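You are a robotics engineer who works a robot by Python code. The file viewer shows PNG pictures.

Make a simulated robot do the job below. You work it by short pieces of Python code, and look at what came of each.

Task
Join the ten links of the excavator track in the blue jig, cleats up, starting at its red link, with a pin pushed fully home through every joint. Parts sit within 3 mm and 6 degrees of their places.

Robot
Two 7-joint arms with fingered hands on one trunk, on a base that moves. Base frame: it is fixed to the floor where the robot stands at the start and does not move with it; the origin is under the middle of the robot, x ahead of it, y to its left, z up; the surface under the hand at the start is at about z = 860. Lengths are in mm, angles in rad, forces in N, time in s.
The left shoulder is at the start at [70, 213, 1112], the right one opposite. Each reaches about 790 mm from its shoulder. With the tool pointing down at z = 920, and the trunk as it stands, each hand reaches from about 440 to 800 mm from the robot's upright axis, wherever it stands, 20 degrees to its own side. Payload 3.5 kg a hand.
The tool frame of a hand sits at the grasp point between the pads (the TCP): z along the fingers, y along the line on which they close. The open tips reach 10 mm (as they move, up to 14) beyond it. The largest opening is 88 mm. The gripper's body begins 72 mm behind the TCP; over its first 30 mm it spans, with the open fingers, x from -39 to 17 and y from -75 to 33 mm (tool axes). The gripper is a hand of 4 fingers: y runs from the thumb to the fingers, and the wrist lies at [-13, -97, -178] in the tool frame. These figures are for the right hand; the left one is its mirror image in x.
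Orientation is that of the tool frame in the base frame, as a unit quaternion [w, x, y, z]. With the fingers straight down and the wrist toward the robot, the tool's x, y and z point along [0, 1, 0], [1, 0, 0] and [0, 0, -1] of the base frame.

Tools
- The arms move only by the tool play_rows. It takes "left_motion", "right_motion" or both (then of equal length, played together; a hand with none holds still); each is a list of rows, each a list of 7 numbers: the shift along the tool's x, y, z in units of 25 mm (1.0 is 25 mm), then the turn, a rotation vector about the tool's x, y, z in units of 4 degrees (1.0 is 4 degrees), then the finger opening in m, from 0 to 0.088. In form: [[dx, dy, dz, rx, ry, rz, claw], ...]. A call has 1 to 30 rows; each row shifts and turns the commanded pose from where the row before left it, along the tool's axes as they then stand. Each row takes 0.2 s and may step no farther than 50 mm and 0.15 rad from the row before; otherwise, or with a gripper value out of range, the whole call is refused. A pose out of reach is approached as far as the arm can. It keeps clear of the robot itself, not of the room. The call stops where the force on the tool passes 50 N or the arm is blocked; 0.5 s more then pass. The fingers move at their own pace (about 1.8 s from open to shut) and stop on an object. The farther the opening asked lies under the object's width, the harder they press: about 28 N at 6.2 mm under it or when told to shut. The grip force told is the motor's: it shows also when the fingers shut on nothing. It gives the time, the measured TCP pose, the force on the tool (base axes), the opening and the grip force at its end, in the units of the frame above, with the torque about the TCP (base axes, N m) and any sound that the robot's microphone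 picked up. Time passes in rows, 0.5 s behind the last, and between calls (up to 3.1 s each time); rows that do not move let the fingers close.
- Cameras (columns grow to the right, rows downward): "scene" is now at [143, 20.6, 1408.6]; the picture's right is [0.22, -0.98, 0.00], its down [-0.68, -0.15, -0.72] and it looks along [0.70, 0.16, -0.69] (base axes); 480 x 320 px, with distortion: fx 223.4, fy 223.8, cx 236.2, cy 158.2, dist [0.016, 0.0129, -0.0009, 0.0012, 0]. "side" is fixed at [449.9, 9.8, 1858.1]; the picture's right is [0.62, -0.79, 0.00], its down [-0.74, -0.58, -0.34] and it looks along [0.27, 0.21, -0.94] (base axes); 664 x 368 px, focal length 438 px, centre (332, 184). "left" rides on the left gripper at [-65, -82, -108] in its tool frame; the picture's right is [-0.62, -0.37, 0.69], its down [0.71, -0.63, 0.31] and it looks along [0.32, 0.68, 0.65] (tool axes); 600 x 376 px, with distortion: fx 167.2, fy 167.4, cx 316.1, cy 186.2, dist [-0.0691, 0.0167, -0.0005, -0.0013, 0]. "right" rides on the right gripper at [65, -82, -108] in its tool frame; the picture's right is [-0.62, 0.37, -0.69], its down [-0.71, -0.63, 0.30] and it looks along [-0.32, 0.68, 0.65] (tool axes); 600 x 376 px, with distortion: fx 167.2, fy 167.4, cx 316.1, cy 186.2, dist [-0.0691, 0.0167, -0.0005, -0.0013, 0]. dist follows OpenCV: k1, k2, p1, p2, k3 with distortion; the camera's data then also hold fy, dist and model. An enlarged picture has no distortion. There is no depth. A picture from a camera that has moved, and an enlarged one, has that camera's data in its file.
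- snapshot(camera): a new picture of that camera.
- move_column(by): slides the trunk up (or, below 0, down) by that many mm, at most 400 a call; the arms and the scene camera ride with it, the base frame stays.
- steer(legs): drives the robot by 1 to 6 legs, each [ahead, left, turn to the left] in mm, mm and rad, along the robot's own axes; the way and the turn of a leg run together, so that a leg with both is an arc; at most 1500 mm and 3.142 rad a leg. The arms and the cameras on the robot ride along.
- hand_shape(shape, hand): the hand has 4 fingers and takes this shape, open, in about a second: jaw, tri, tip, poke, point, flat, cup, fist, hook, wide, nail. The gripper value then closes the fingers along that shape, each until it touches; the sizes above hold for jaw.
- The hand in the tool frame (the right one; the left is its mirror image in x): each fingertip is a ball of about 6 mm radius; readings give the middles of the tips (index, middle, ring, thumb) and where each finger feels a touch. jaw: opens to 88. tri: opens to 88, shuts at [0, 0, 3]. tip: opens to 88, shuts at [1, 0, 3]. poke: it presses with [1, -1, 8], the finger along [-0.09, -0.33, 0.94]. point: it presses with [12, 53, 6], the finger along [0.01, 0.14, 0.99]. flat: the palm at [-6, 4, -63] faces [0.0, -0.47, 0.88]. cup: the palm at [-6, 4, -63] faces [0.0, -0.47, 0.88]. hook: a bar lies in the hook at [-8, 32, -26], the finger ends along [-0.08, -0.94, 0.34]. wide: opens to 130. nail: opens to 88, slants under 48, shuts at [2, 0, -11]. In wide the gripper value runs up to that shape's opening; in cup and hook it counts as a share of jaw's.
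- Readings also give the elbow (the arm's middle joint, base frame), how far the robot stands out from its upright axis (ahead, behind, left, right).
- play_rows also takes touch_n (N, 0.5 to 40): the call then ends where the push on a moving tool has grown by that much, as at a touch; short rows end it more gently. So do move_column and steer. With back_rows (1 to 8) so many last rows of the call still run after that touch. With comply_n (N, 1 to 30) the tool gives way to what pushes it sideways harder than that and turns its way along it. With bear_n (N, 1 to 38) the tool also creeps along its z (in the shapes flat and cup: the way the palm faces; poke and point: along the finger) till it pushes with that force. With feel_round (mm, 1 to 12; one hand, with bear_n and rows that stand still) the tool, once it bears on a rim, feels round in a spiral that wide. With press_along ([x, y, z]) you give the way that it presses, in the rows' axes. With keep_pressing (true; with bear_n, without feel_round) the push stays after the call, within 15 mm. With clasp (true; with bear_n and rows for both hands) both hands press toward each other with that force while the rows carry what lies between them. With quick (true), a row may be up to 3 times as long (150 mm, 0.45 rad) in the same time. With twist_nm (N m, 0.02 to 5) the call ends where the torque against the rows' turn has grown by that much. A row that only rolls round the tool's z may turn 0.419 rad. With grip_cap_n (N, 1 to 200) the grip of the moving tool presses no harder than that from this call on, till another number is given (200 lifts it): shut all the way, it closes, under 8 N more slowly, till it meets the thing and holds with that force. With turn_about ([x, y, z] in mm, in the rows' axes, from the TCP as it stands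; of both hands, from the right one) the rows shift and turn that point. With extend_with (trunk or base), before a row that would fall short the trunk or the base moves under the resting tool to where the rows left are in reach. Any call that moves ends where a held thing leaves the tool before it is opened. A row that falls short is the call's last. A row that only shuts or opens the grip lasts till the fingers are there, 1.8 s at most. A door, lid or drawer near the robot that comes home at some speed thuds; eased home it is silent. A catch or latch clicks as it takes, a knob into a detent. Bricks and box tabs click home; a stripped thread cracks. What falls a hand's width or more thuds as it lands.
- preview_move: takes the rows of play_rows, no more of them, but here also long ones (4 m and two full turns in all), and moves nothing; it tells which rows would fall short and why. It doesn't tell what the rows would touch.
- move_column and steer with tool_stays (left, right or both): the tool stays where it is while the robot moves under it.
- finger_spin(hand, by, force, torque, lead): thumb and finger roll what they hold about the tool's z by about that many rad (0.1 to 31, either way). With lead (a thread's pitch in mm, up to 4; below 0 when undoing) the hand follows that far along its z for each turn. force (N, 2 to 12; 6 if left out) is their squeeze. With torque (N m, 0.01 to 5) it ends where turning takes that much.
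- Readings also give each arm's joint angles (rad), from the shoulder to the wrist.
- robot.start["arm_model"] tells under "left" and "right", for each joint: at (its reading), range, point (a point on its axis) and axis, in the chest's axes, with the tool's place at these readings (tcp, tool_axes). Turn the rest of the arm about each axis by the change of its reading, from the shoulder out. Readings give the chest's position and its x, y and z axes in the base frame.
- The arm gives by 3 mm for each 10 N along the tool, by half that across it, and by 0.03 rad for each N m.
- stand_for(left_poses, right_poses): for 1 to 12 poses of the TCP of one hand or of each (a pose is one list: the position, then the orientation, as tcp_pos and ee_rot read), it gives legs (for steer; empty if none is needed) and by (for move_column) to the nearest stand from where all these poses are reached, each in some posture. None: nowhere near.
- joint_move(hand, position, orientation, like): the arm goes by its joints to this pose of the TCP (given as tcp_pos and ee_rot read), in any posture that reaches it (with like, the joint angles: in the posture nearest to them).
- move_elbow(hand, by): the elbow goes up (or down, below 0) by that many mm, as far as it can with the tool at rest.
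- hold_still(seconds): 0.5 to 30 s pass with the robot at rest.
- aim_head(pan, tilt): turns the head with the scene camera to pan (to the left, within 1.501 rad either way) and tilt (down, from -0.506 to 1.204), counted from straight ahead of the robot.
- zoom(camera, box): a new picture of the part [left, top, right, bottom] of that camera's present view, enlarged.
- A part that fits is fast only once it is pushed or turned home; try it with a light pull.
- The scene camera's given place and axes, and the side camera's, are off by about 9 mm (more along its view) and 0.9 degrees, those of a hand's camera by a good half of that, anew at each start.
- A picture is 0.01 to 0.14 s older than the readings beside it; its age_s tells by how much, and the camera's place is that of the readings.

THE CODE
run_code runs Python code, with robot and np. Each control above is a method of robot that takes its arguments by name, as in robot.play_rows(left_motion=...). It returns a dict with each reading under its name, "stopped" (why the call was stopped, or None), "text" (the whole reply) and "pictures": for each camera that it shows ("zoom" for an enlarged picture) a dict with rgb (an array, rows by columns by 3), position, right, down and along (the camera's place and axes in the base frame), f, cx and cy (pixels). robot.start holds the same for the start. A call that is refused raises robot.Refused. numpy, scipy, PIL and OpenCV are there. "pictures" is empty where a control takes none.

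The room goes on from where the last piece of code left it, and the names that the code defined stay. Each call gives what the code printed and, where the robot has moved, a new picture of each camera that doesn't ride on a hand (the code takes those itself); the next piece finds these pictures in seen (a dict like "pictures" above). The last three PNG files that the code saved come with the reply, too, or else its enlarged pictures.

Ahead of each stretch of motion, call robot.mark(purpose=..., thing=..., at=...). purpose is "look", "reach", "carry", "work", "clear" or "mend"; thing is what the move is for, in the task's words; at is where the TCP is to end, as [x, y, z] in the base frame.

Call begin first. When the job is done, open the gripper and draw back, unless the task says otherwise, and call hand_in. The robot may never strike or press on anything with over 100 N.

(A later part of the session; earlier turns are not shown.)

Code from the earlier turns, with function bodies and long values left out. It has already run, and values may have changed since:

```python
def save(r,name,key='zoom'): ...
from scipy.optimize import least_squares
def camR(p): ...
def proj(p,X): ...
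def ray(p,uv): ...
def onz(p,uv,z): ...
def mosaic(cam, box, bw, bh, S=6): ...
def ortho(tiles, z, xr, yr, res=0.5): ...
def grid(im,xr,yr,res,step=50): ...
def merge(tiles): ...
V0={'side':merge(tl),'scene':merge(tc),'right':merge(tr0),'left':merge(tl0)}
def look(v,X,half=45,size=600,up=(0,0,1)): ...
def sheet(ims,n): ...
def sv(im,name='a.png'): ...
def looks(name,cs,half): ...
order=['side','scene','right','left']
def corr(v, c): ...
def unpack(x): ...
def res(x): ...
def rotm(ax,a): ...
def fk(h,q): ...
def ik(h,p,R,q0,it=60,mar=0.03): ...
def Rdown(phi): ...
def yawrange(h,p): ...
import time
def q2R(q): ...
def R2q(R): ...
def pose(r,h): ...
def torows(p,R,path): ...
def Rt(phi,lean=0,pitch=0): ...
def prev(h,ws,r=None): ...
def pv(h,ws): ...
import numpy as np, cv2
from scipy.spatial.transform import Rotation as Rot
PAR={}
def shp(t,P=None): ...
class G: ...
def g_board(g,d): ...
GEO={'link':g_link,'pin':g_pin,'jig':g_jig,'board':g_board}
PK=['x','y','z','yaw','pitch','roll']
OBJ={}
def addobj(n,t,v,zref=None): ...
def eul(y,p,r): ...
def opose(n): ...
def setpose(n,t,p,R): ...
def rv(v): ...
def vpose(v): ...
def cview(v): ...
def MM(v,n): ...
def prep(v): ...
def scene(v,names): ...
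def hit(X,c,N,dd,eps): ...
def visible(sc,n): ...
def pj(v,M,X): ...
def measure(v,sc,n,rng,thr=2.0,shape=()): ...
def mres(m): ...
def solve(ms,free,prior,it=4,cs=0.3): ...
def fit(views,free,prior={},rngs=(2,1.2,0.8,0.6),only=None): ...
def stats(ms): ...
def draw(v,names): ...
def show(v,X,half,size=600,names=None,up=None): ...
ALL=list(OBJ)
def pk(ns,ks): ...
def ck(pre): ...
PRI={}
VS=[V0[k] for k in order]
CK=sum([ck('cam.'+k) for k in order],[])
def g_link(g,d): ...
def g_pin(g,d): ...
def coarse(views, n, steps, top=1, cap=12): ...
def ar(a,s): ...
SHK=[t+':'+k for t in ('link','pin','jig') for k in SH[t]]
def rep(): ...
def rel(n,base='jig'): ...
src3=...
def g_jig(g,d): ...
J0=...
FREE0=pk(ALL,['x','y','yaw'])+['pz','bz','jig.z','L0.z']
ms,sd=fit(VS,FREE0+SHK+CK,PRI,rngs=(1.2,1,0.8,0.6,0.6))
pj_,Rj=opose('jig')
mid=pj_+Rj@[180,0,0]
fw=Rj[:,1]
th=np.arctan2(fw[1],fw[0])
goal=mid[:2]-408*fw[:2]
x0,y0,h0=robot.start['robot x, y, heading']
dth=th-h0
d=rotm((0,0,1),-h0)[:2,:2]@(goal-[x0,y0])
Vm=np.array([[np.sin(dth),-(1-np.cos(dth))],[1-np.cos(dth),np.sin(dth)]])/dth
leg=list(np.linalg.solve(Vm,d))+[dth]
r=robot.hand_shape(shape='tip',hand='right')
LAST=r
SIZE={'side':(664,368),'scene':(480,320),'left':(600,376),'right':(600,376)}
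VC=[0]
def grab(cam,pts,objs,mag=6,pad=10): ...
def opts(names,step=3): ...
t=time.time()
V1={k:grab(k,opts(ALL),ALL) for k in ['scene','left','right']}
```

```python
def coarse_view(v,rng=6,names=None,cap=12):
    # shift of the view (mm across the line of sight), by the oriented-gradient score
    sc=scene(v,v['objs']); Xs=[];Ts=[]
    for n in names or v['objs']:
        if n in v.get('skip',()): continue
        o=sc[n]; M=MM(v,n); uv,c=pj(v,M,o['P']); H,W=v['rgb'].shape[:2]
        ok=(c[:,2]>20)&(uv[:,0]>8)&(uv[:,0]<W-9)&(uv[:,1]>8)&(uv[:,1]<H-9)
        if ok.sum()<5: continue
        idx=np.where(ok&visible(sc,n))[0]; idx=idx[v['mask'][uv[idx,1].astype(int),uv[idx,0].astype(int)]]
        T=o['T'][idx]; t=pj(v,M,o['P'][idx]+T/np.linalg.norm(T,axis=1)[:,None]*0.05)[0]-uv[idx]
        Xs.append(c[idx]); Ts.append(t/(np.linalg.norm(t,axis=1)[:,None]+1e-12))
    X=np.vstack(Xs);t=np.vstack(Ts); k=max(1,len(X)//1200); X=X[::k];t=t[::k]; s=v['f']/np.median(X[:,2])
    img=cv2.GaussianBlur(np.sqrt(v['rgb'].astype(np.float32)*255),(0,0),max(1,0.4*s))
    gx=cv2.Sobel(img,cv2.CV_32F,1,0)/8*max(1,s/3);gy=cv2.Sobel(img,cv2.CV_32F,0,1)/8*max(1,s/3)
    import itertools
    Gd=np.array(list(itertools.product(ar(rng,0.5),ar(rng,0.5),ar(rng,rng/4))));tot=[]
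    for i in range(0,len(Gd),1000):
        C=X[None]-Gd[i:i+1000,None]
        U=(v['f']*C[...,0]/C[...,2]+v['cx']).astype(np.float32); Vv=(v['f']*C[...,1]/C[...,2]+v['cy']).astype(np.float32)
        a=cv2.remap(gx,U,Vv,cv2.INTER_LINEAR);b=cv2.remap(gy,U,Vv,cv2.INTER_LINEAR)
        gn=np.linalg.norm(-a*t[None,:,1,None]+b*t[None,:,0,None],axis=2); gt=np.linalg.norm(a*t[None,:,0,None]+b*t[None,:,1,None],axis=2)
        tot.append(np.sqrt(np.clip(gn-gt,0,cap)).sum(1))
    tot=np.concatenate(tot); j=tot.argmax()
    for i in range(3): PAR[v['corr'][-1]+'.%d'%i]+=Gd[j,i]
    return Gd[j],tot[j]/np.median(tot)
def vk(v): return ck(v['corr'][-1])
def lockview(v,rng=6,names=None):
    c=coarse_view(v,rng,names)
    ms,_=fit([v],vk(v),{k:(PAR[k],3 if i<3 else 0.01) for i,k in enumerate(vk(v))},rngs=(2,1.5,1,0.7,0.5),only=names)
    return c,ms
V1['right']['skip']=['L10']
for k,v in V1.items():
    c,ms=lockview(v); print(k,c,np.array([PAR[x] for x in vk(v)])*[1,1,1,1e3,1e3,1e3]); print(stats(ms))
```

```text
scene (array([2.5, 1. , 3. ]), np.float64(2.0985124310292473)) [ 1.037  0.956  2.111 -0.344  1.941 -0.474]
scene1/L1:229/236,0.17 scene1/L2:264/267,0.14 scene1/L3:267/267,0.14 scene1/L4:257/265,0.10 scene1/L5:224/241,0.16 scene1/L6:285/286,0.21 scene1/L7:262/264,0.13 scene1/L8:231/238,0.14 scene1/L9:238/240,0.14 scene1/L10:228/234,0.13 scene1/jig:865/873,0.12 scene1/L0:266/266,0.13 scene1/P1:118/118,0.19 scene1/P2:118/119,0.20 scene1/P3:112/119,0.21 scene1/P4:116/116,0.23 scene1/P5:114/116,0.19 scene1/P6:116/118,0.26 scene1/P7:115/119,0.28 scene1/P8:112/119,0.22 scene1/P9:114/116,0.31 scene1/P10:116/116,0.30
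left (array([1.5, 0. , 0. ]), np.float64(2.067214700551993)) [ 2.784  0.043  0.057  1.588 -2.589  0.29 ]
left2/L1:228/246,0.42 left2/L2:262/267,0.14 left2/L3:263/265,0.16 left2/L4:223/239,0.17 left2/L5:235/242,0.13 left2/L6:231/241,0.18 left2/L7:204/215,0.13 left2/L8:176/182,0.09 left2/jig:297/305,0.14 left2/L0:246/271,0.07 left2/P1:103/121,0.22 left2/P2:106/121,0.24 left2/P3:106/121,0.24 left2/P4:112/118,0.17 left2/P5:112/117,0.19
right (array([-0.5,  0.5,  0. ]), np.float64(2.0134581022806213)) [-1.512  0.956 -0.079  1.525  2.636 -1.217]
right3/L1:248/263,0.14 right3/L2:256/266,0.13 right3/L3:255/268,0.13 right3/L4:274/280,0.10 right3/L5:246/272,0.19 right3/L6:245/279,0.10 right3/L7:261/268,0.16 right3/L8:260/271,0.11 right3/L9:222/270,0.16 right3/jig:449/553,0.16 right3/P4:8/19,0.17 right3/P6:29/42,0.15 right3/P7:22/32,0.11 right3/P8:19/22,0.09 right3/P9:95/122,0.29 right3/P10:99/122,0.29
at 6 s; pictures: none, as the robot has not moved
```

```python
for k in ['scene','left','right']:
    v=V0[k]; v['corr']=['cam.'+k,'v.'+v['name']]; v['cam']=k
    for i in range(6): PAR['v.%s.%d'%(v['name'],i)]=0.; PRI['v.%s.%d'%(v['name'],i)]=(0,0.6 if i<3 else 0.002)
V1['left']['skip']=['L1']
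VS=[V0[k] for k in order]+list(V1.values())
PAR['pin:sr']=3.0; PRI['pin:sr']=(3,0.005)
def allv(VS): return sum([vk(v) for v in VS if len(v['corr'])>1],[])
ms,sd=fit(VS,FREE0+SHK+CK+allv(VS),PRI,rngs=(1,0.8,0.6,0.6))
rep()
for k in order: print(k,np.array([PAR[c] for c in ck('cam.'+k)])*[1,1,1,1e3,1e3,1e3],np.array([sd[c] for c in ck('cam.'+k)])*[1,1,1,1e3,1e3,1e3])
for v in VS:
    if len(v['corr'])>1: print(v['name'],np.array([PAR[c] for c in vk(v)])*[1,1,1,1e3,1e3,1e3])
for n in ALL: print(n,opose(n)[0],rel(n))
def tipsw(r,h):
    p,R=pose(r,h); return np.array(r[h+'_fingertips'])@R.T+p
def tipview(h,r,v=None,half=16):
    T=tipsw(r,h)
    if v is None: v=grab(h,np.vstack([T[[0,3]]+d for d in np.r_[np.eye(3),-np.eye(3)]*12]),[])
    w=dict(v); w['corr']=v['corr'][:1]; w=cview(w); ims=[]
    for i in (0,3):
        p=look(w,T[i],half,500); im=p['rgb'].copy()
        cv2.circle(im,(250,250),int(6*250/half),(255,0,0),1,cv2.LINE_AA); ims.append(im)
    return ims,v
a,vtl=tipview('left',LAST); b,vtr=tipview('right',LAST)
sv(sheet(a+b,2))
```

```text
{'bl': 9.19, 'bw': 24.95, 'bh': 15.67, 'cb': 3.9, 'ct': 2.87, 'cw': 24.05, 'ch': 24.48, 'hp': 18.0, 'kr': 7.87, 'kz': 8.0, 'sw': 9.61, 'oi': 10.38, 'oo': 22.02, 'hr': 3.29, 'nh': 6.34, 'b0': 1.67}
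{'hr': 6.4, 'hl': 20.49, 'sr': 3.0, 'sl': 38.67, 'tl': 4.0, 'tr': 1.31}
{'a0': -24.82, 'a1': 389.78, 'bn': -28.74, 'bf': 44.83, 'h': 22.0, 'p': 36.0, 'rb0': 25.35, 'rb1': 30.56, 'rh': 5.48, 'fb0': 22.95, 'fl': 7.84, 'fh': 12.97, 'nb1': -26.15, 'nl': 5.55, 'nh': 3.33, 'fo': 18.0, 'no': 0.0}
{'pz': 16.64, 'bz': 871.05, 'jig.z': 21.43, 'L0.z': 22.23}
side [-4.645 -5.253  0.85  -3.656 -2.27   6.019] [1.336 1.375 2.227 0.476 0.662 1.503]
scene [11.645 -6.239  0.642  2.971  3.094  6.716] [1.638 1.629 1.994 1.428 1.725 1.844]
right [-0.814  2.465  0.226 -2.789  0.629  6.153] [1.951 1.335 1.696 1.738 1.485 1.698]
left [-4.215 -1.07   6.83  -4.584 -4.091 -7.488] [1.671 1.482 2.055 1.74  1.471 1.699]
scene0 [-0.185  0.001 -0.264  0.653 -0.295  0.142]
right0 [ 0.328 -0.195  0.143 -0.623 -0.213  0.702]
left0 [-0.729 -0.158 -0.248 -1.097  0.176 -0.825]
scene1 [ 0.301 -0.065  0.266 -0.534  0.419  0.127]
left2 [ 0.605  0.126  0.347  0.588 -0.631 -0.007]
right3 [-0.351  0.267 -0.139  0.313  0.283 -0.019]
L1 [934.61  424.654 871.055] [-38.785 261.921 -21.435 -89.25    0.      0.   ]
L2 [859.483 398.356 871.055] [ -0.68  192.037 -21.435  15.741   0.      0.   ]
L3 [877.72  324.269 871.055] [ 69.481 222.017 -21.435 174.847   0.      0.   ]
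L4 [802.871 321.379 871.055] [ 84.44  148.621 -21.435  51.94    0.      0.   ]
L5 [855.243 215.317 871.055] [ 180.634  217.459  -21.435 -101.515    0.       0.   ]
L6 [774.389 212.261 871.055] [196.728 138.165 -21.435  -2.167   0.      0.   ]
L7 [866.774 131.918 871.055] [261.069 242.329 -21.435  25.979   0.      0.   ]
L8 [782.49  112.476 871.055] [293.889 162.299 -21.435 101.123   0.      0.   ]
L9 [760.331  37.782 871.055] [371.184 152.514 -21.435  97.478   0.      0.   ]
L10 [834.468 -75.013 871.055] [470.501 243.92  -21.435  31.962   0.      0.   ]
jig [669.865 428.747 892.49 ] [0. 0. 0. 0. 0. 0.]
L0 [669.867 428.738 893.28 ] [ 0.009  0.003  0.791 -0.055  0.     0.   ]
P1 [666.607 500.285 887.698] [-70.069 -14.787  -4.791   0.053   0.      0.   ]
P2 [673.093 539.71  887.698] [-110.023  -14.764   -4.791    0.022    0.       0.   ]
P3 [679.536 579.154 887.698] [-149.99   -14.785   -4.791   -0.047    0.       0.   ]
P4 [784.995 480.808 887.698] [-69.998 105.192  -4.791   0.298   0.      0.   ]
P5 [791.429 520.299 887.698] [-110.01   105.154   -4.791    0.635    0.       0.   ]
P6 [585.648   6.838 887.698] [429.975 -14.863  -4.791   0.018   0.      0.   ]
P7 [579.194 -32.539 887.698] [469.878 -14.863  -4.791  -0.052   0.      0.   ]
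P8 [572.748 -72.006 887.698] [509.867 -14.84   -4.791  -0.076   0.      0.   ]
P9 [704.042 -12.513 887.698] [429.921 105.102  -4.791  -0.052   0.      0.   ]
P10 [697.61  -51.956 887.698] [469.885 105.135  -4.791  -0.092   0.      0.   ]
at 6 s; pictures: a.png
```

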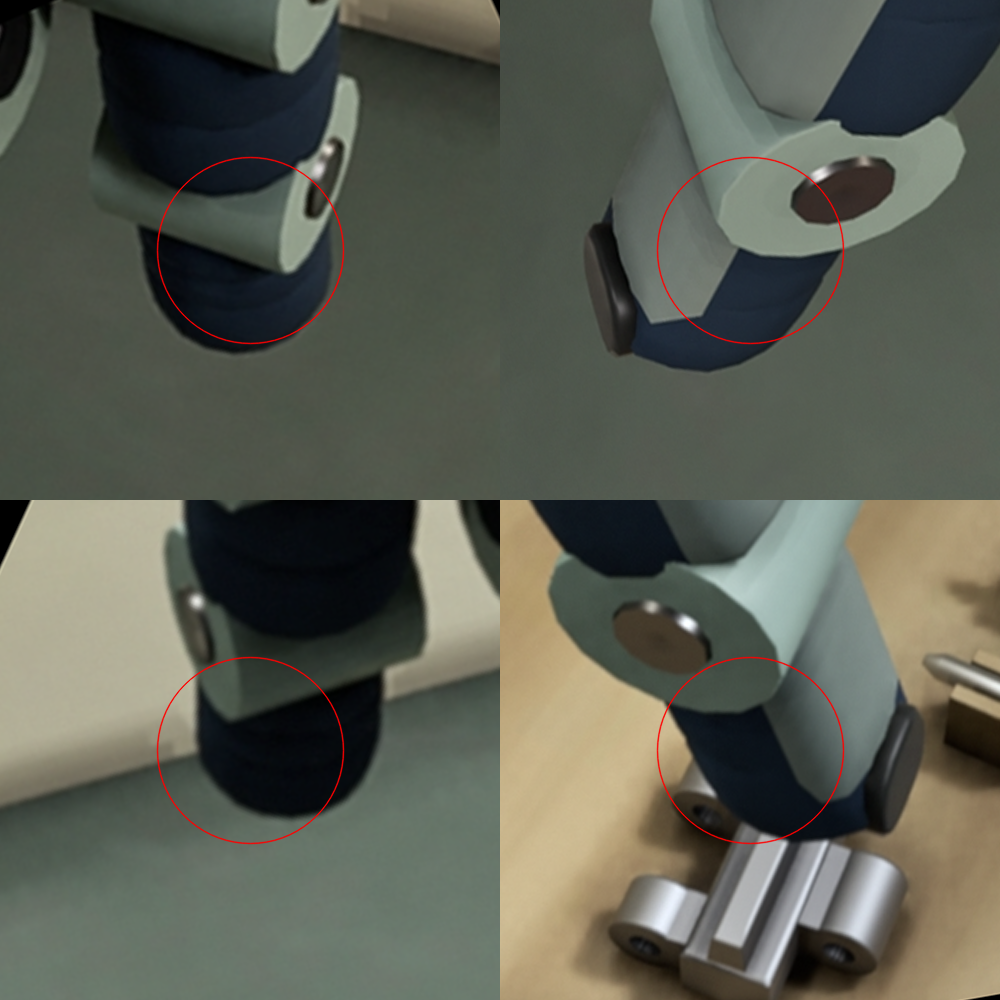

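```python
def fitball(v,T,c0,arc,half=16,r0=6.0):
    w=dict(v); w['corr']=v['corr'][:1]; w=cview(w); p=look(w,T,half,500); s=250/half
    img=cv2.GaussianBlur(np.sqrt(p['rgb'].astype(np.float32)*255),(0,0),2); c=np.array(c0,float); r=r0*s
    th=np.radians(np.linspace(*arc,40)); D=np.c_[np.cos(th),np.sin(th)]
    for R_ in (14,8,6):
        ss=np.arange(-R_,R_+1); Q=(c+D[:,None,:]*(r+ss)[None,:,None]).astype(np.float32)
        pr=cv2.remap(img,Q[...,0],Q[...,1],cv2.INTER_LINEAR); g=np.linalg.norm(np.gradient(pr,axis=1),axis=2)
        E=c+D*(r+ss[g.argmax(1)])[:,None]
        x=least_squares(lambda x:np.r_[np.linalg.norm(E-x[:2],axis=1)-x[2],(x[2]-r0*s)*0.5],np.r_[c,r],loss='soft_l1').x; c,r=x[:2],x[2]
    im=p['rgb'].copy(); cv2.circle(im,(int(c[0]),int(c[1])),int(r),(255,0,0),1,cv2.LINE_AA)
    for e in E: cv2.circle(im,(int(e[0]),int(e[1])),1,(0,255,0),-1)
    d=ray(p,[c])[0]; uv=proj(w,w['position']+100*d)[0]
    print('centre off mm',(c-250)/s,'r',r/s)
    return uv,im
OBJ['world']=dict(type='ball',zref=None)
for k in PK: PAR['world.'+k]=0.
EXTRA=[]; ims=[]
def addtip(v,h,r,i,c0,arc,sig=0.7):
    T=tipsw(r,h)[i]; uv,im=fitball(v,T,c0,arc); w=dict(v); w['corr']=v['corr'][:1]
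    sc_=v['f']/np.dot(T-v['position'],v['along'])
    EXTRA.append(dict(v=w,n='world',X=np.array([T,T]),nr=np.eye(2),tg=np.array([uv,uv]),w=np.ones(2),sc=sc_,dX={},s0={},nvis=2,sig=sig*sc_)); return im
ims=[addtip(vtl,'left',LAST,0,(236,258),(0,180)),addtip(vtl,'left',LAST,3,(207,277),(30,130)),addtip(vtr,'right',LAST,0,(290,225),(0,180)),addtip(vtr,'right',LAST,3,(300,247),(60,150))]
sv(sheet(ims,2))
s_=open('vis.py').read()
s_=s_[s_.index('def solve'):s_.index('def stats')].replace("/sg**2*0.3\n","/sg**2*0.3\n            if 'sig' in m: w=m['w']/m['sig']**2\n").replace("only=None):","only=None,extra=[]):").replace("sd=solve(ms,","sd=solve(ms+extra,")
open('vis4.py','w').write(s_); exec(s_)
def BA(VS,free,rngs=(0.8,0.6,0.6)):
    ms,sd=fit(VS,free+CK+allv(VS),PRI,rngs=rngs,extra=EXTRA)
    for k in order: print(k,np.array([PAR[c] for c in ck('cam.'+k)])*[1,1,1,1e3,1e3,1e3],np.array([sd[c] for c in ck('cam.'+k)])*[1,1,1,1e3,1e3,1e3])
    for v in VS:
        if len(v['corr'])>1: print(v['name'],np.array([PAR[c] for c in vk(v)])*[1,1,1,1e3,1e3,1e3])
    print('tips',[np.round(mres(m)[0]/m['sc'],1) for m in EXTRA]); print('jig',opose('jig')[0],np.degrees(PAR['jig.yaw']),'bz',PAR['bz'],[round(sd.get(k,0),2) for k in ('jig.x','jig.y','bz')])
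    return ms,sd
ms,sd=BA(VS,FREE0+SHK)
```

```text
centre off mm [-0.735  0.57 ] r 5.949025613979515
centre off mm [-3.423 -0.277] r 7.9795872105552075
centre off mm [ 2.353 -1.546] r 5.831485920510949
centre off mm [ 3.676 -1.308] r 7.148407836107568
side [-3.527 -6.997  4.781 -3.662 -1.76   7.094] [0.706 0.655 0.738 0.476 0.564 1.137]
scene [10.623 -6.803  5.041  2.983  3.843  7.596] [0.835 0.642 0.831 1.427 1.6   1.669]
right [-2.484  0.626  4.13  -3.437  0.69   6.883] [0.48  0.443 0.743 1.52  1.443 1.55 ]
left [-4.025 -1.768 11.56  -3.552 -3.958 -7.005] [0.465 0.451 0.774 1.522 1.444 1.543]
scene0 [ 0.221  0.428 -0.192  0.57  -0.076  0.072]
right0 [ 0.482  0.03   0.062 -0.8    0.12   0.731]
left0 [-0.65   0.001 -0.302 -1.303  0.381 -0.558]
scene1 [-0.116 -0.497  0.205 -0.45   0.23   0.232]
left2 [ 0.484  0.356  0.443  0.36  -0.473  0.274]
right3 [-0.27   0.209 -0.185  0.104  0.512 -0.009]
tips [array([-0.7, -0.1]), array([ 0.7, -0.4]), array([-0.4,  0.1]), array([ 0. , -0.4])]
jig [673.444 429.343 889.431] -99.37530281716732 bz 868.0043366941595 [np.float64(0.64), np.float64(0.48), np.float64(0.7)]
at 6 s; pictures: a.png
```

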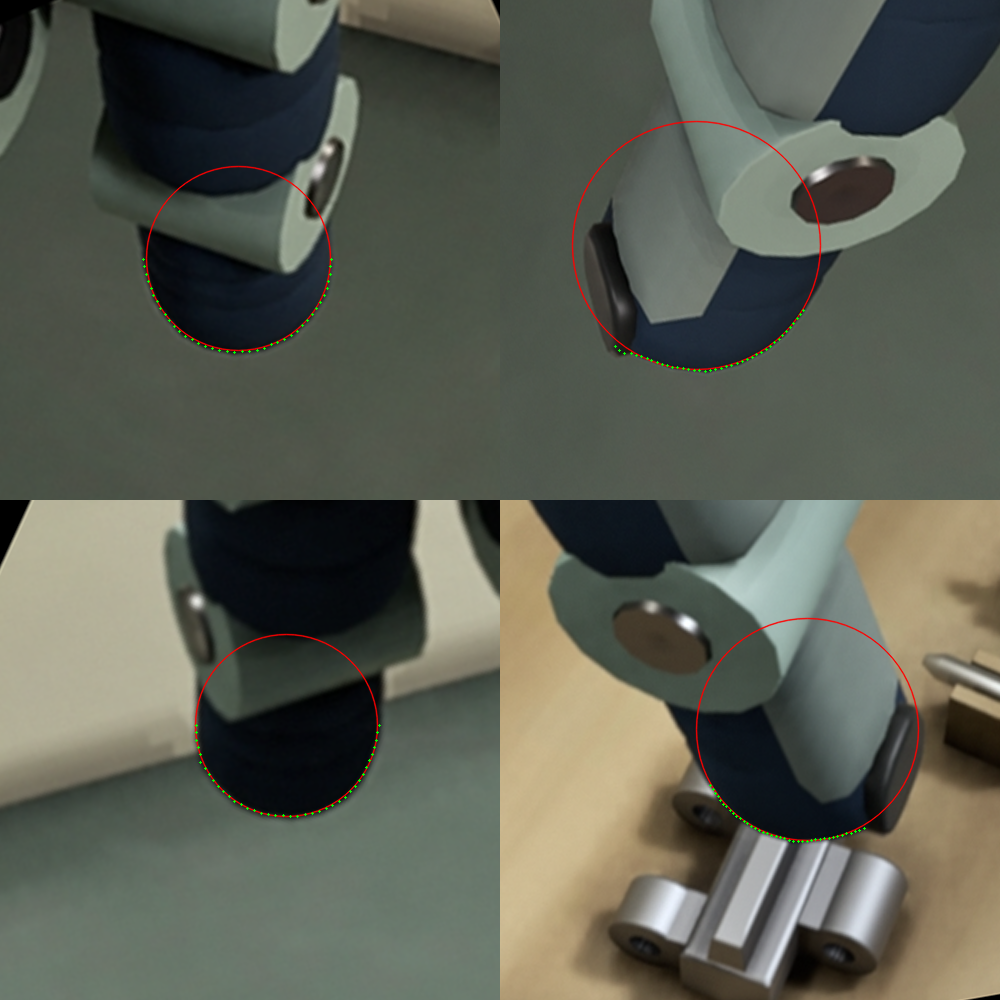

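```python
EXTRA.clear()
def addtip(v,h,r,i,c0,arc,sig=None):
    T=tipsw(r,h)[i]; uv,im=fitball(v,T,c0,arc,r0=6.0 if i==0 else 7.0); w=dict(v); w['corr']=v['corr'][:1]
    sc_=v['f']/np.dot(T-v['position'],v['along']); sig=sig or (0.6 if i==0 else 1.0)
    EXTRA.append(dict(v=w,n='world',X=np.array([T,T]),nr=np.eye(2),tg=np.array([uv,uv]),w=np.ones(2),sc=sc_,dX={},s0={},nvis=2,sig=sig*sc_)); return im
addtip(vtl,'left',LAST,0,(236,258),(0,180));addtip(vtl,'left',LAST,3,(200,262),(35,115));addtip(vtr,'right',LAST,0,(290,225),(0,180));addtip(vtr,'right',LAST,3,(305,232),(65,145))
ms,sd=BA(VS,FREE0)
from scipy.spatial.transform import Slerp
from scipy.ndimage import gaussian_filter1d
def JW(a,b,z):
    p,R=opose('jig'); return p+R@np.array([a,b,z],float)
def JR(phi,lean=0):
    return Rt(phi+np.degrees(PAR['jig.yaw'])+90,lean)
def mkpath(p0,R0,w0,ways,vmax=42,wmax=0.13,blend=18,nmin=3,ease=0.3):
    # ways: (p,R,w); corners rounded, smooth start and end
    P=[p0]+[np.array(w[0],float) for w in ways]; Rs=[R0]+[w[1] for w in ways]; Wd=[w0]+[w[2] for w in ways]
    seg=[max(np.linalg.norm(P[i+1]-P[i]),np.linalg.norm(Rot.from_matrix(Rs[i].T@Rs[i+1]).as_rotvec())*vmax/wmax,1e-3) for i in range(len(ways))]
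    S=np.r_[0,np.cumsum(seg)]; n=max(int(S[-1]),20); s=np.linspace(0,S[-1],n+1)
    PP=np.array([np.interp(s,S,[p[k] for p in P]) for k in range(3)]).T
    Q=Slerp(S,Rot.from_matrix(Rs))(np.clip(s,0,S[-1])).as_quat()
    for i in range(1,len(Q)):
        if Q[i]@Q[i-1]<0: Q[i]*=-1
    if len(ways)>1 and blend:
        def sm(A):
            k=min(int(4*blend),len(A)-1); B=np.r_[2*A[0]-A[k:0:-1],A,2*A[-1]-A[-2:-k-2:-1]]
            return gaussian_filter1d(B,blend*n/S[-1]/2,axis=0)[k:-k]
        PP=sm(PP);Q=sm(Q)
    N=max(nmin,int(np.ceil(S[-1]/vmax/(1-ease)))); u=np.arange(1,N+1)/N
    f=np.where(u<ease,u*u/(2*ease),np.where(u>1-ease,1-ease-(1-u)**2/(2*max(ease,1e-9)),u-ease/2))/(1-ease) if ease else u
    out=[]
    for x in f*S[-1]:
        q=np.array([np.interp(x,s,Q[:,k]) for k in range(4)])
        out.append((np.array([np.interp(x,s,PP[:,k]) for k in range(3)]),Rot.from_quat(q).as_matrix(),Wd[min(np.searchsorted(S,x-1e-9),len(ways))]))
    out[-1]=(P[-1],Rs[-1],Wd[-1]); return out
GW={'left':0.088,'right':0.088}; CMD={}; LOG=[]
def brief(r,h):
    p,R=pose(r,h); pj_,Rj=opose('jig')
    s='%s t=%.1f stop=%s tcp(jig)=%s F(jig)=%s T=%s w=%.1f grip=%.1f tips=%s'%(h,r['time_s'],r['stopped'],np.round(Rj.T@(p-pj_),1),np.round(Rj.T@np.array(r[h+'_ft_force']),1),np.round(Rj.T@np.array(r[h+'_wrist_torque']),2),r[h+'_gripper_width'],r[h+'_finger_force'],[r[h+'_fingertips'][i] for i in (0,3)])
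    if h in CMD: s+=' err=%s %s'%(np.round(Rj.T@(p-CMD[h][0]),1),np.round(np.degrees(Rj.T@Rot.from_matrix(R@CMD[h][1].T).as_rotvec()),2))
    return s
STD=('time_s','left_','right_','trunk','robot x','stands','chest','head')
def play(paths,base='meas',check=True,**kw):
    global LAST
    N=max(len(p) for p in paths.values()); rows={}
    for h,pa in paths.items():
        pa=pa+[pa[-1]]*(N-len(pa)); p,R=pose(LAST,h) if base=='meas' or h not in CMD else CMD[h]
        rows[h+'_motion']=torows(p,R,pa)
    assert N<=30,N
    if check:
        t=robot.preview_move(**rows)['text']
        if not t.startswith('every row'): print(t); raise RuntimeError('reach')
    r=robot.play_rows(**rows,**kw); LAST=r; LOG.append(r)
    for h,pa in paths.items():
        CMD[h]=(pa[-1][0],pa[-1][1]); GW[h]=pa[-1][2]; print(brief(r,h))
    ex=[l for l in r['text'].split('\n') if not l.startswith(STD) or 'touch' in l]
    if ex: print('   >>',ex)
    return r
def path(h,ways,base='meas',**kw):
    p,R=pose(LAST,h) if base=='meas' else CMD[h]; return mkpath(p,R,GW[h],ways,**kw)
def linkgrasp(n,lean=0,flip=False,tipz=3.0,gz=12.5):
    p,R=opose(n); phi=np.degrees(PAR[n+'.yaw'])+90+(180 if flip else 0); Rg=Rt(phi,lean)
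    return p+[0,0,gz]-Rg@[0,0,tipz],Rg
UP=np.array([0,0,1.])
pg,Rg=linkgrasp('L2')
robot.mark(purpose='reach',thing='link',at=[float(x) for x in pg])
pl=path('left',[(pg+90*UP,Rg,0.060),(pg+35*UP,Rg,0.060)],blend=40)
pr=path('right',[(JW(440,90,150),JR(50),0.062)],nmin=len(pl))
print(len(pl),len(pr))
r=play({'left':pl,'right':pr})
print(r['text'])
```

```text
centre off mm [0.185 0.608] r 5.775176303522483
centre off mm [-0.367 -0.771] r 7.867628990109041
centre off mm [ 2.268 -2.398] r 6.383353765613372
centre off mm [5.003 0.449] r 5.554871083836292
side [-3.162 -8.339  7.531 -3.636 -1.784  6.926] [0.728 0.659 0.749 0.462 0.561 1.182]
scene [ 9.664 -6.977  7.902  2.99   3.756  7.464] [0.866 0.635 0.871 1.424 1.614 1.689]
right [-4.024 -0.96   6.745 -3.142  0.187  6.606] [0.482 0.449 0.795 1.54  1.442 1.569]
left [-4.062 -1.384 14.318 -3.701 -4.147 -7.013] [0.472 0.448 0.851 1.543 1.445 1.565]
scene0 [ 0.561  0.58  -0.052  0.533 -0.026  0.079]
right0 [ 0.638  0.231 -0.145 -0.962  0.603  0.905]
left0 [-0.512 -0.226 -0.012 -1.261  0.504 -0.672]
scene1 [-0.465 -0.65   0.073 -0.413  0.177  0.22 ]
left2 [ 0.488  0.468  0.639  0.329 -0.395  0.226]
right3 [-0.342  0.298 -0.627 -0.152  0.784  0.159]
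tips [array([-0.7, -0.6]), array([1.7, 0.8]), array([-1.3,  0.5]), array([ 2.4, -2.8])]
jig [675.376 430.434 887.33 ] -99.36534863497161 bz 865.9059587430685 [np.float64(0.66), np.float64(0.48), np.float64(0.7)]
13 13
left t=9.5 stop=None tcp(jig)=[ -1.7 191.5  28.4] F(jig)=[-0.1  0.8 -0.1] T=[ 0.   -0.01  0.03] w=62.8 grip=0.2 tips=[[-0.5, 36.2, 4.3], [-0.5, -36.2, 2.8]] err=[-1.  -0.5 -0.7] [ 0.06  0.1  -0.21]
right t=9.5 stop=None tcp(jig)=[441.1  89.9 151.1] F(jig)=[-0.2 -0.4  0.5] T=[-0.01  0.03  0.02] w=63.1 grip=0.1 tips=[[0.4, 37.8, 3.8], [-0.2, -38.1, 2.3]] err=[ 1.1 -0.1  1.1] [-0.14 -0.08  0.08]
   >> ["left joints allow a turn about the tool's z of: [1.92, -0.524]", "right joints allow a turn about the tool's z of: [2.793, -3.142]"]
time_s: 9.5
left_tcp_pos: [864.6, 400.9, 915.7]
left_ee_rot: [0.0, 0.668, 0.744, 0.001]
left_ft_force: [0.8, 0.0, -0.1]
left_wrist_torque: [-0.01, 0.0, 0.03]
left_gripper_width: 62.8
left_finger_force: 0.2
left_shape: tip
left_fingertips: [[-0.5, 36.2, 4.3], [7.3, -3.1, -39.9], [21.1, -5.7, -45.4], [-0.5, -36.2, 2.8]]
left_joint angles: [2.36, -0.206, -0.054, 1.653, 0.073, -0.101, 0.403]
left_elbow: [546.2, 417.3, 1296.9]
right_tcp_pos: [692.3, -19.4, 1038.4]
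right_ee_rot: [-0.001, 0.417, 0.909, -0.001]
right_ft_force: [-0.4, 0.3, 0.5]
right_wrist_torque: [0.03, 0.01, 0.02]
right_gripper_width: 63.1
right_finger_force: 0.1
right_shape: tip
right_fingertips: [[0.4, 37.8, 3.8], [-7.9, -2.7, -38.7], [-21.3, -5.6, -46.3], [-0.2, -38.1, 2.3]]
right_joint angles: [2.74, 0.761, 0.337, 1.78, 0.367, -0.637, -1.276]
right_elbow: [345.9, -120.3, 1305.3]
left joints allow a turn about the tool's z of: [1.92, -0.524]
right joints allow a turn about the tool's z of: [2.793, -3.142]
trunk travel left (down, up): [-675.0, 165.0]
robot x, y, heading: [233.5, 317.0, -0.165]
stands out: [658.0, 265.0, 275.0, 487.0]
chest position: [235.1, 311.6, 1110.8]
chest axes: [[0.9872, -0.1597, -0.0032], [0.1597, 0.9872, 0.001], [0.003, -0.0015, 1.0]]
head pan, tilt: [0.0, 1.0]
at 9 s; pictures: scene, side
```

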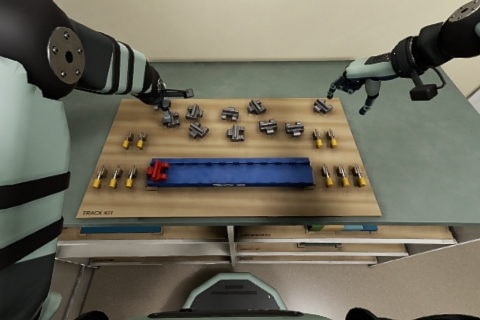

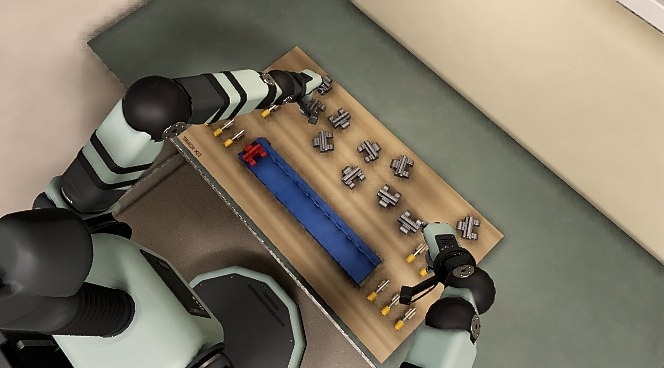

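```python
R1=LAST
def tippts(r,h):
    T=tipsw(r,h); return np.vstack([T[[0,3]]+d for d in np.r_[np.eye(3),-np.eye(3)]*10])
nl=['L1','L2','L3','L4','L5','L6','L0','jig']
v2l=grab('left',np.vstack([opts(nl),tippts(R1,'left')]),nl)
nr_=['L5','L6','L7','L8','L9','L10','P6','P7','P8','P9','P10','jig','L4','L3']
v2r=grab('right',np.vstack([opts(nr_),tippts(R1,'right')]),nr_)
EXTRA.clear(); ms,sd=BA(VS,FREE0)
a,_=tipview('left',R1,v2l); b,_=tipview('right',R1,v2r); c,_=tipview('left',LOG0 if 0 else S1,vtl) if 0 else (None,None)
sv(sheet(a+b,2),'a.png')
sv(sheet([v2l['raw']['rgb'],v2r['raw']['rgb']],2),'b.png')
sv(sheet([show(v2l,opose('L2')[0]+[0,0,15],70,700),show(v2r,opose('L9')[0]+[0,0,15],120,700)],2),'c.png')
```

```text
side [-4.676 -5.285  0.905 -3.677 -2.229  5.939] [1.332 1.371 2.223 0.462 0.649 1.5  ]
scene [11.668 -6.227  0.696  2.998  3.063  6.656] [1.638 1.628 1.992 1.424 1.724 1.843]
right [-0.81   2.443  0.274 -2.773  0.58   6.094] [1.951 1.334 1.695 1.736 1.48  1.697]
left [-4.178 -1.094  6.853 -4.639 -4.115 -7.532] [1.67  1.481 2.054 1.739 1.469 1.697]
scene0 [-0.186 -0.001 -0.26   0.645 -0.287  0.142]
right0 [ 0.32  -0.189  0.141 -0.599 -0.168  0.712]
left0 [-0.725 -0.158 -0.243 -1.084  0.163 -0.839]
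scene1 [ 0.302 -0.062  0.262 -0.525  0.41   0.125]
left2 [ 0.603  0.124  0.342  0.568 -0.621  0.003]
right3 [-0.343  0.261 -0.137  0.291  0.232 -0.035]
tips []
jig [669.873 428.741 892.465] -99.30443399623815 bz 871.0391472852706 [np.float64(1.45), np.float64(1.31), np.float64(2.18)]
at 9 s; pictures: a.png, b.png, c.png
```

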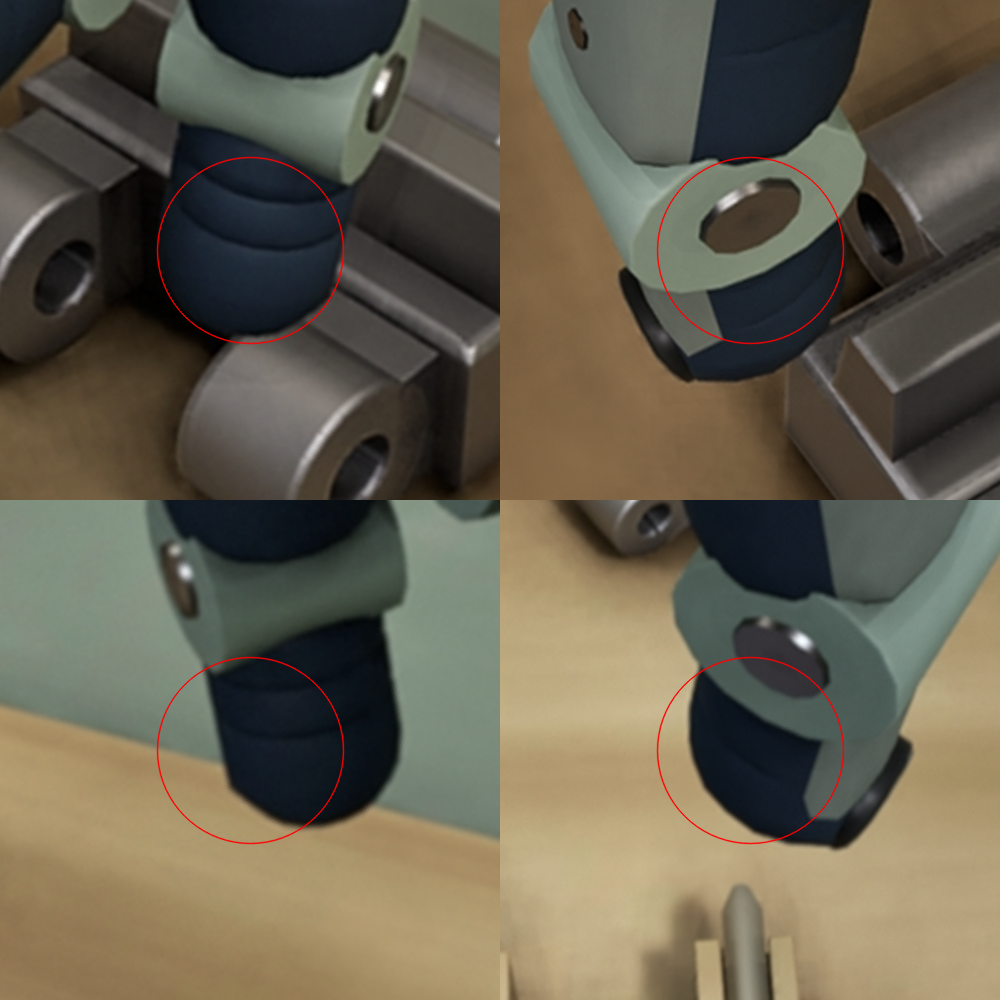

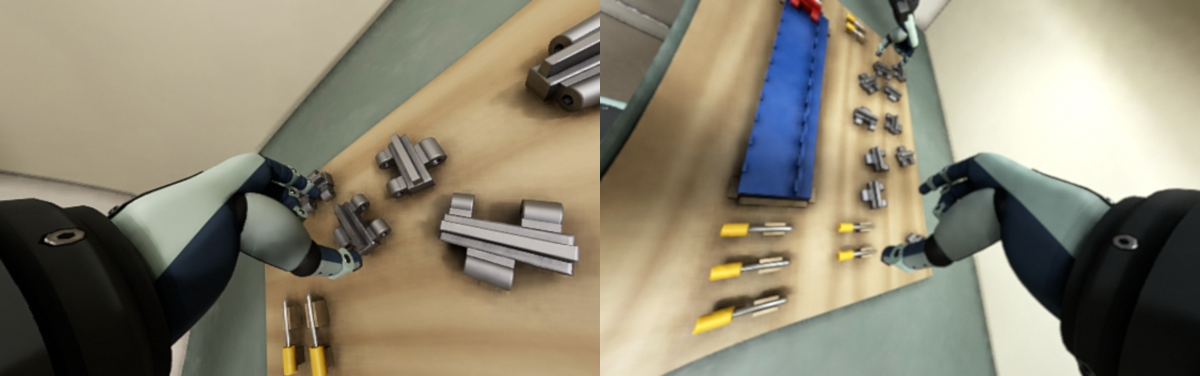

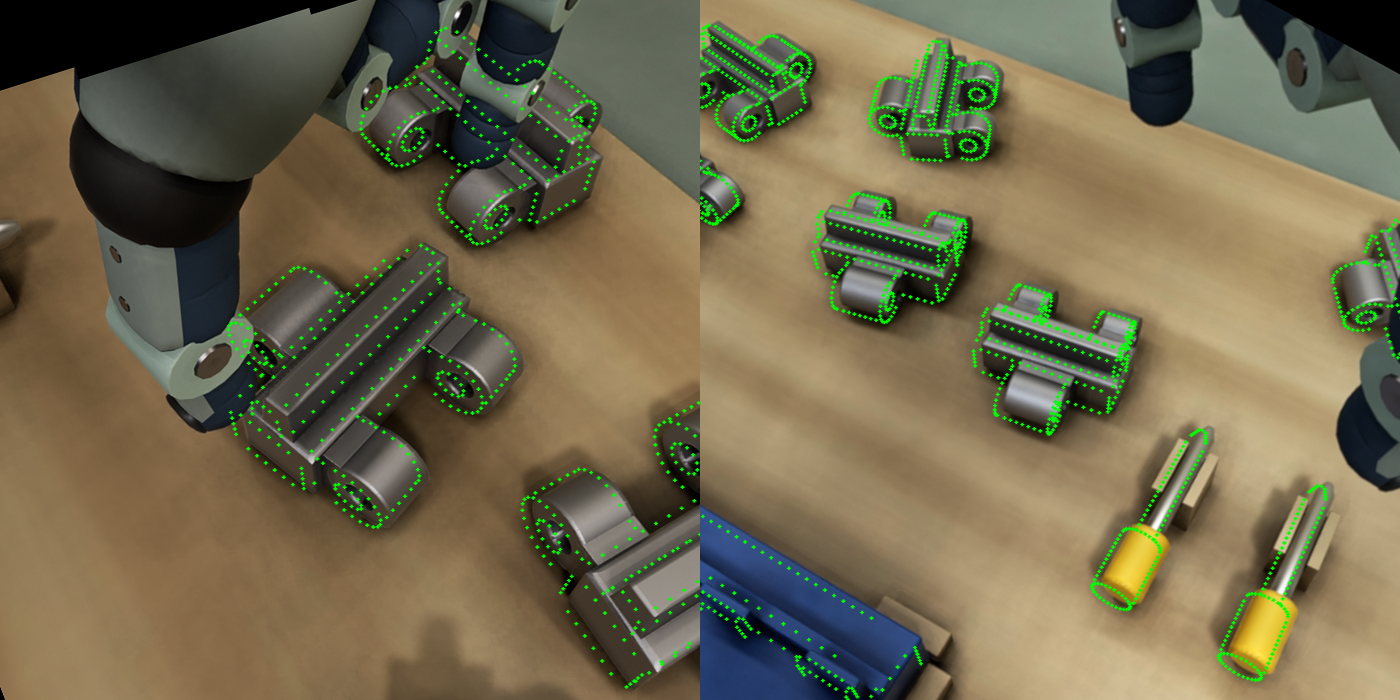

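```python
v2l['skip']=['L1']; v2r['skip']=['L10']
for v in (v2l,v2r):
    c,ms=lockview(v); print(c,stats(ms))
def addtipm(v,h,r,i,c,sig):
    T=tipsw(r,h)[i]; w=dict(v); w['corr']=v['corr'][:1]; wc=cview(w); p=look(wc,T,16,500)
    uv=proj(wc,wc['position']+100*ray(p,[c])[0])[0]; sc_=v['f']/np.dot(T-v['position'],v['along'])
    EXTRA.append(dict(v=w,n='world',X=np.array([T,T]),nr=np.eye(2),tg=np.array([uv,uv]),w=np.ones(2),sc=sc_,dX={},s0={},nvis=2,sig=sig*sc_))
Rs0=dict(LAST); 
Rs0.update({'left_tcp_pos':[715.6,600.1,1169.1],'left_ee_rot':[0.0,0.762,0.648,-0.001],'left_fingertips':[[-0.1,48.1,1.8],[0,0,0],[0,0,0],[0.1,-49.8,0.8]],'right_tcp_pos':[770.2,152.1,1121.8],'right_ee_rot':[0.0,0.762,0.648,-0.001],'right_fingertips':[[0.1,49.2,2.0],[0,0,0],[0,0,0],[0.0,-49.4,-0.1]]})
EXTRA.clear()
for v,h,r_,ci,ct in [(vtl,'left',Rs0,(238,259),(203,262)),(vtr,'right',Rs0,(287,225),(305,232)),(v2l,'left',R1,(252,245),(224,271)),(v2r,'right',R1,(310,233),(299,238))]:
    addtipm(v,h,r_,0,ci,0.8); addtipm(v,h,r_,3,ct,1.1)
VS+= [v2l,v2r]
ms,sd=BA(VS,FREE0+SHK); rep()
print(stats([m for m in ms if m['v'] is v2l]))
sv(sheet([show(v2l,opose('L2')[0]+[0,0,15],45,750),show(v2l,opose('L4')[0]+[0,0,15],45,750,names=[])],2),'a.png')
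# left fingertips seen from the other cameras
v2s=grab('scene',np.vstack([tippts(R1,'left'),tippts(R1,'right')]),[]); v2d=grab('side',np.vstack([tippts(R1,'left'),tippts(R1,'right')]),[]); v2x=grab('right',tippts(R1,'left'),[])
sv(sheet(tipview('left',R1,v2x)[0]+tipview('left',R1,v2s)[0][1:]+tipview('right',R1,v2s)[0]+tipview('left',R1,v2d)[0][1:],3),'b.png')
```

```text
(array([-1.5,  1.5, -1.5]), np.float64(2.11404954443128)) left6/L2:254/267,0.08 left6/L3:283/288,0.09 left6/L4:224/256,0.08 left6/L5:111/113,0.10
(array([-2. , -2. , -1.5]), np.float64(2.311271087417675)) right7/L5:259/261,0.17 right7/L6:228/236,0.16 right7/L7:258/263,0.16 right7/L8:229/241,0.14 right7/L9:240/258,0.13 right7/P6:110/123,0.14 right7/P7:105/121,0.15 right7/P8:112/123,0.09 right7/P9:110/118,0.12 right7/P10:107/117,0.14 right7/jig:750/808,0.22 right7/L4:258/260,0.19 right7/L3:202/222,0.26
side [-4.002 -7.531  4.541 -3.72  -1.778  7.18 ] [0.653 0.603 0.701 0.457 0.513 0.998]
scene [ 9.942 -6.975  4.79   2.982  3.922  7.642] [0.787 0.595 0.808 1.424 1.557 1.611]
right [-2.859  0.316  3.65  -2.938  1.211  7.098] [0.428 0.385 0.705 1.298 1.2   1.307]
left [-4.581 -1.07  11.238 -3.904 -3.723 -6.696] [0.414 0.384 0.733 1.306 1.232 1.32 ]
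scene0 [ 0.255  0.321 -0.111  0.575 -0.107  0.058]
right0 [ 0.654 -0.182  0.085 -1.346 -0.297  0.514]
left0 [-0.715 -0.268  0.051 -0.857  0.169 -0.824]
scene1 [-0.156 -0.392  0.123 -0.456  0.264  0.248]
left2 [ 0.4    0.095  0.778  0.718 -0.591  0.021]
right3 [-0.202  0.053 -0.212 -0.36   0.248 -0.162]
left6 [-0.175  0.58  -0.765 -1.066 -0.578  0.144]
right7 [-0.578  0.384  0.087  0.875  0.359  0.691]
tips [array([-0. , -0.9]), array([ 0.2, -0.9]), array([-0.2,  0.5]), array([ 0.6, -0.1]), array([0.6, 0.6]), array([-0.1,  0.2]), array([-0.4, -1. ]), array([0.7, 0.2])]
jig [673.495 429.998 889.739] -99.38132194675511 bz 868.2461402187283 [np.float64(0.61), np.float64(0.4), np.float64(0.64)]
{'bl': 9.18, 'bw': 24.95, 'bh': 15.65, 'cb': 3.91, 'ct': 2.9, 'cw': 24.03, 'ch': 24.5, 'hp': 18.0, 'kr': 7.88, 'kz': 8.0, 'sw': 9.62, 'oi': 10.39, 'oo': 22.02, 'hr': 3.3, 'nh': 6.34, 'b0': 1.62}
{'hr': 6.41, 'hl': 20.57, 'sr': 3.0, 'sl': 38.63, 'tl': 4.0, 'tr': 1.31}
{'a0': -24.79, 'a1': 389.75, 'bn': -28.83, 'bf': 44.8, 'h': 22.0, 'p': 36.0, 'rb0': 25.43, 'rb1': 30.6, 'rh': 5.37, 'fb0': 22.94, 'fl': 7.85, 'fh': 12.88, 'nb1': -26.14, 'nl': 5.58, 'nh': 3.28, 'fo': 18.0, 'no': 0.0}
{'pz': 16.61, 'bz': 868.25, 'jig.z': 21.49, 'L0.z': 22.24}
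left6/L2:259/267,0.08 left6/L3:284/288,0.08 left6/L4:212/240,0.07 left6/L5:113/113,0.10
at 9 s; pictures: a.png, b.png
```

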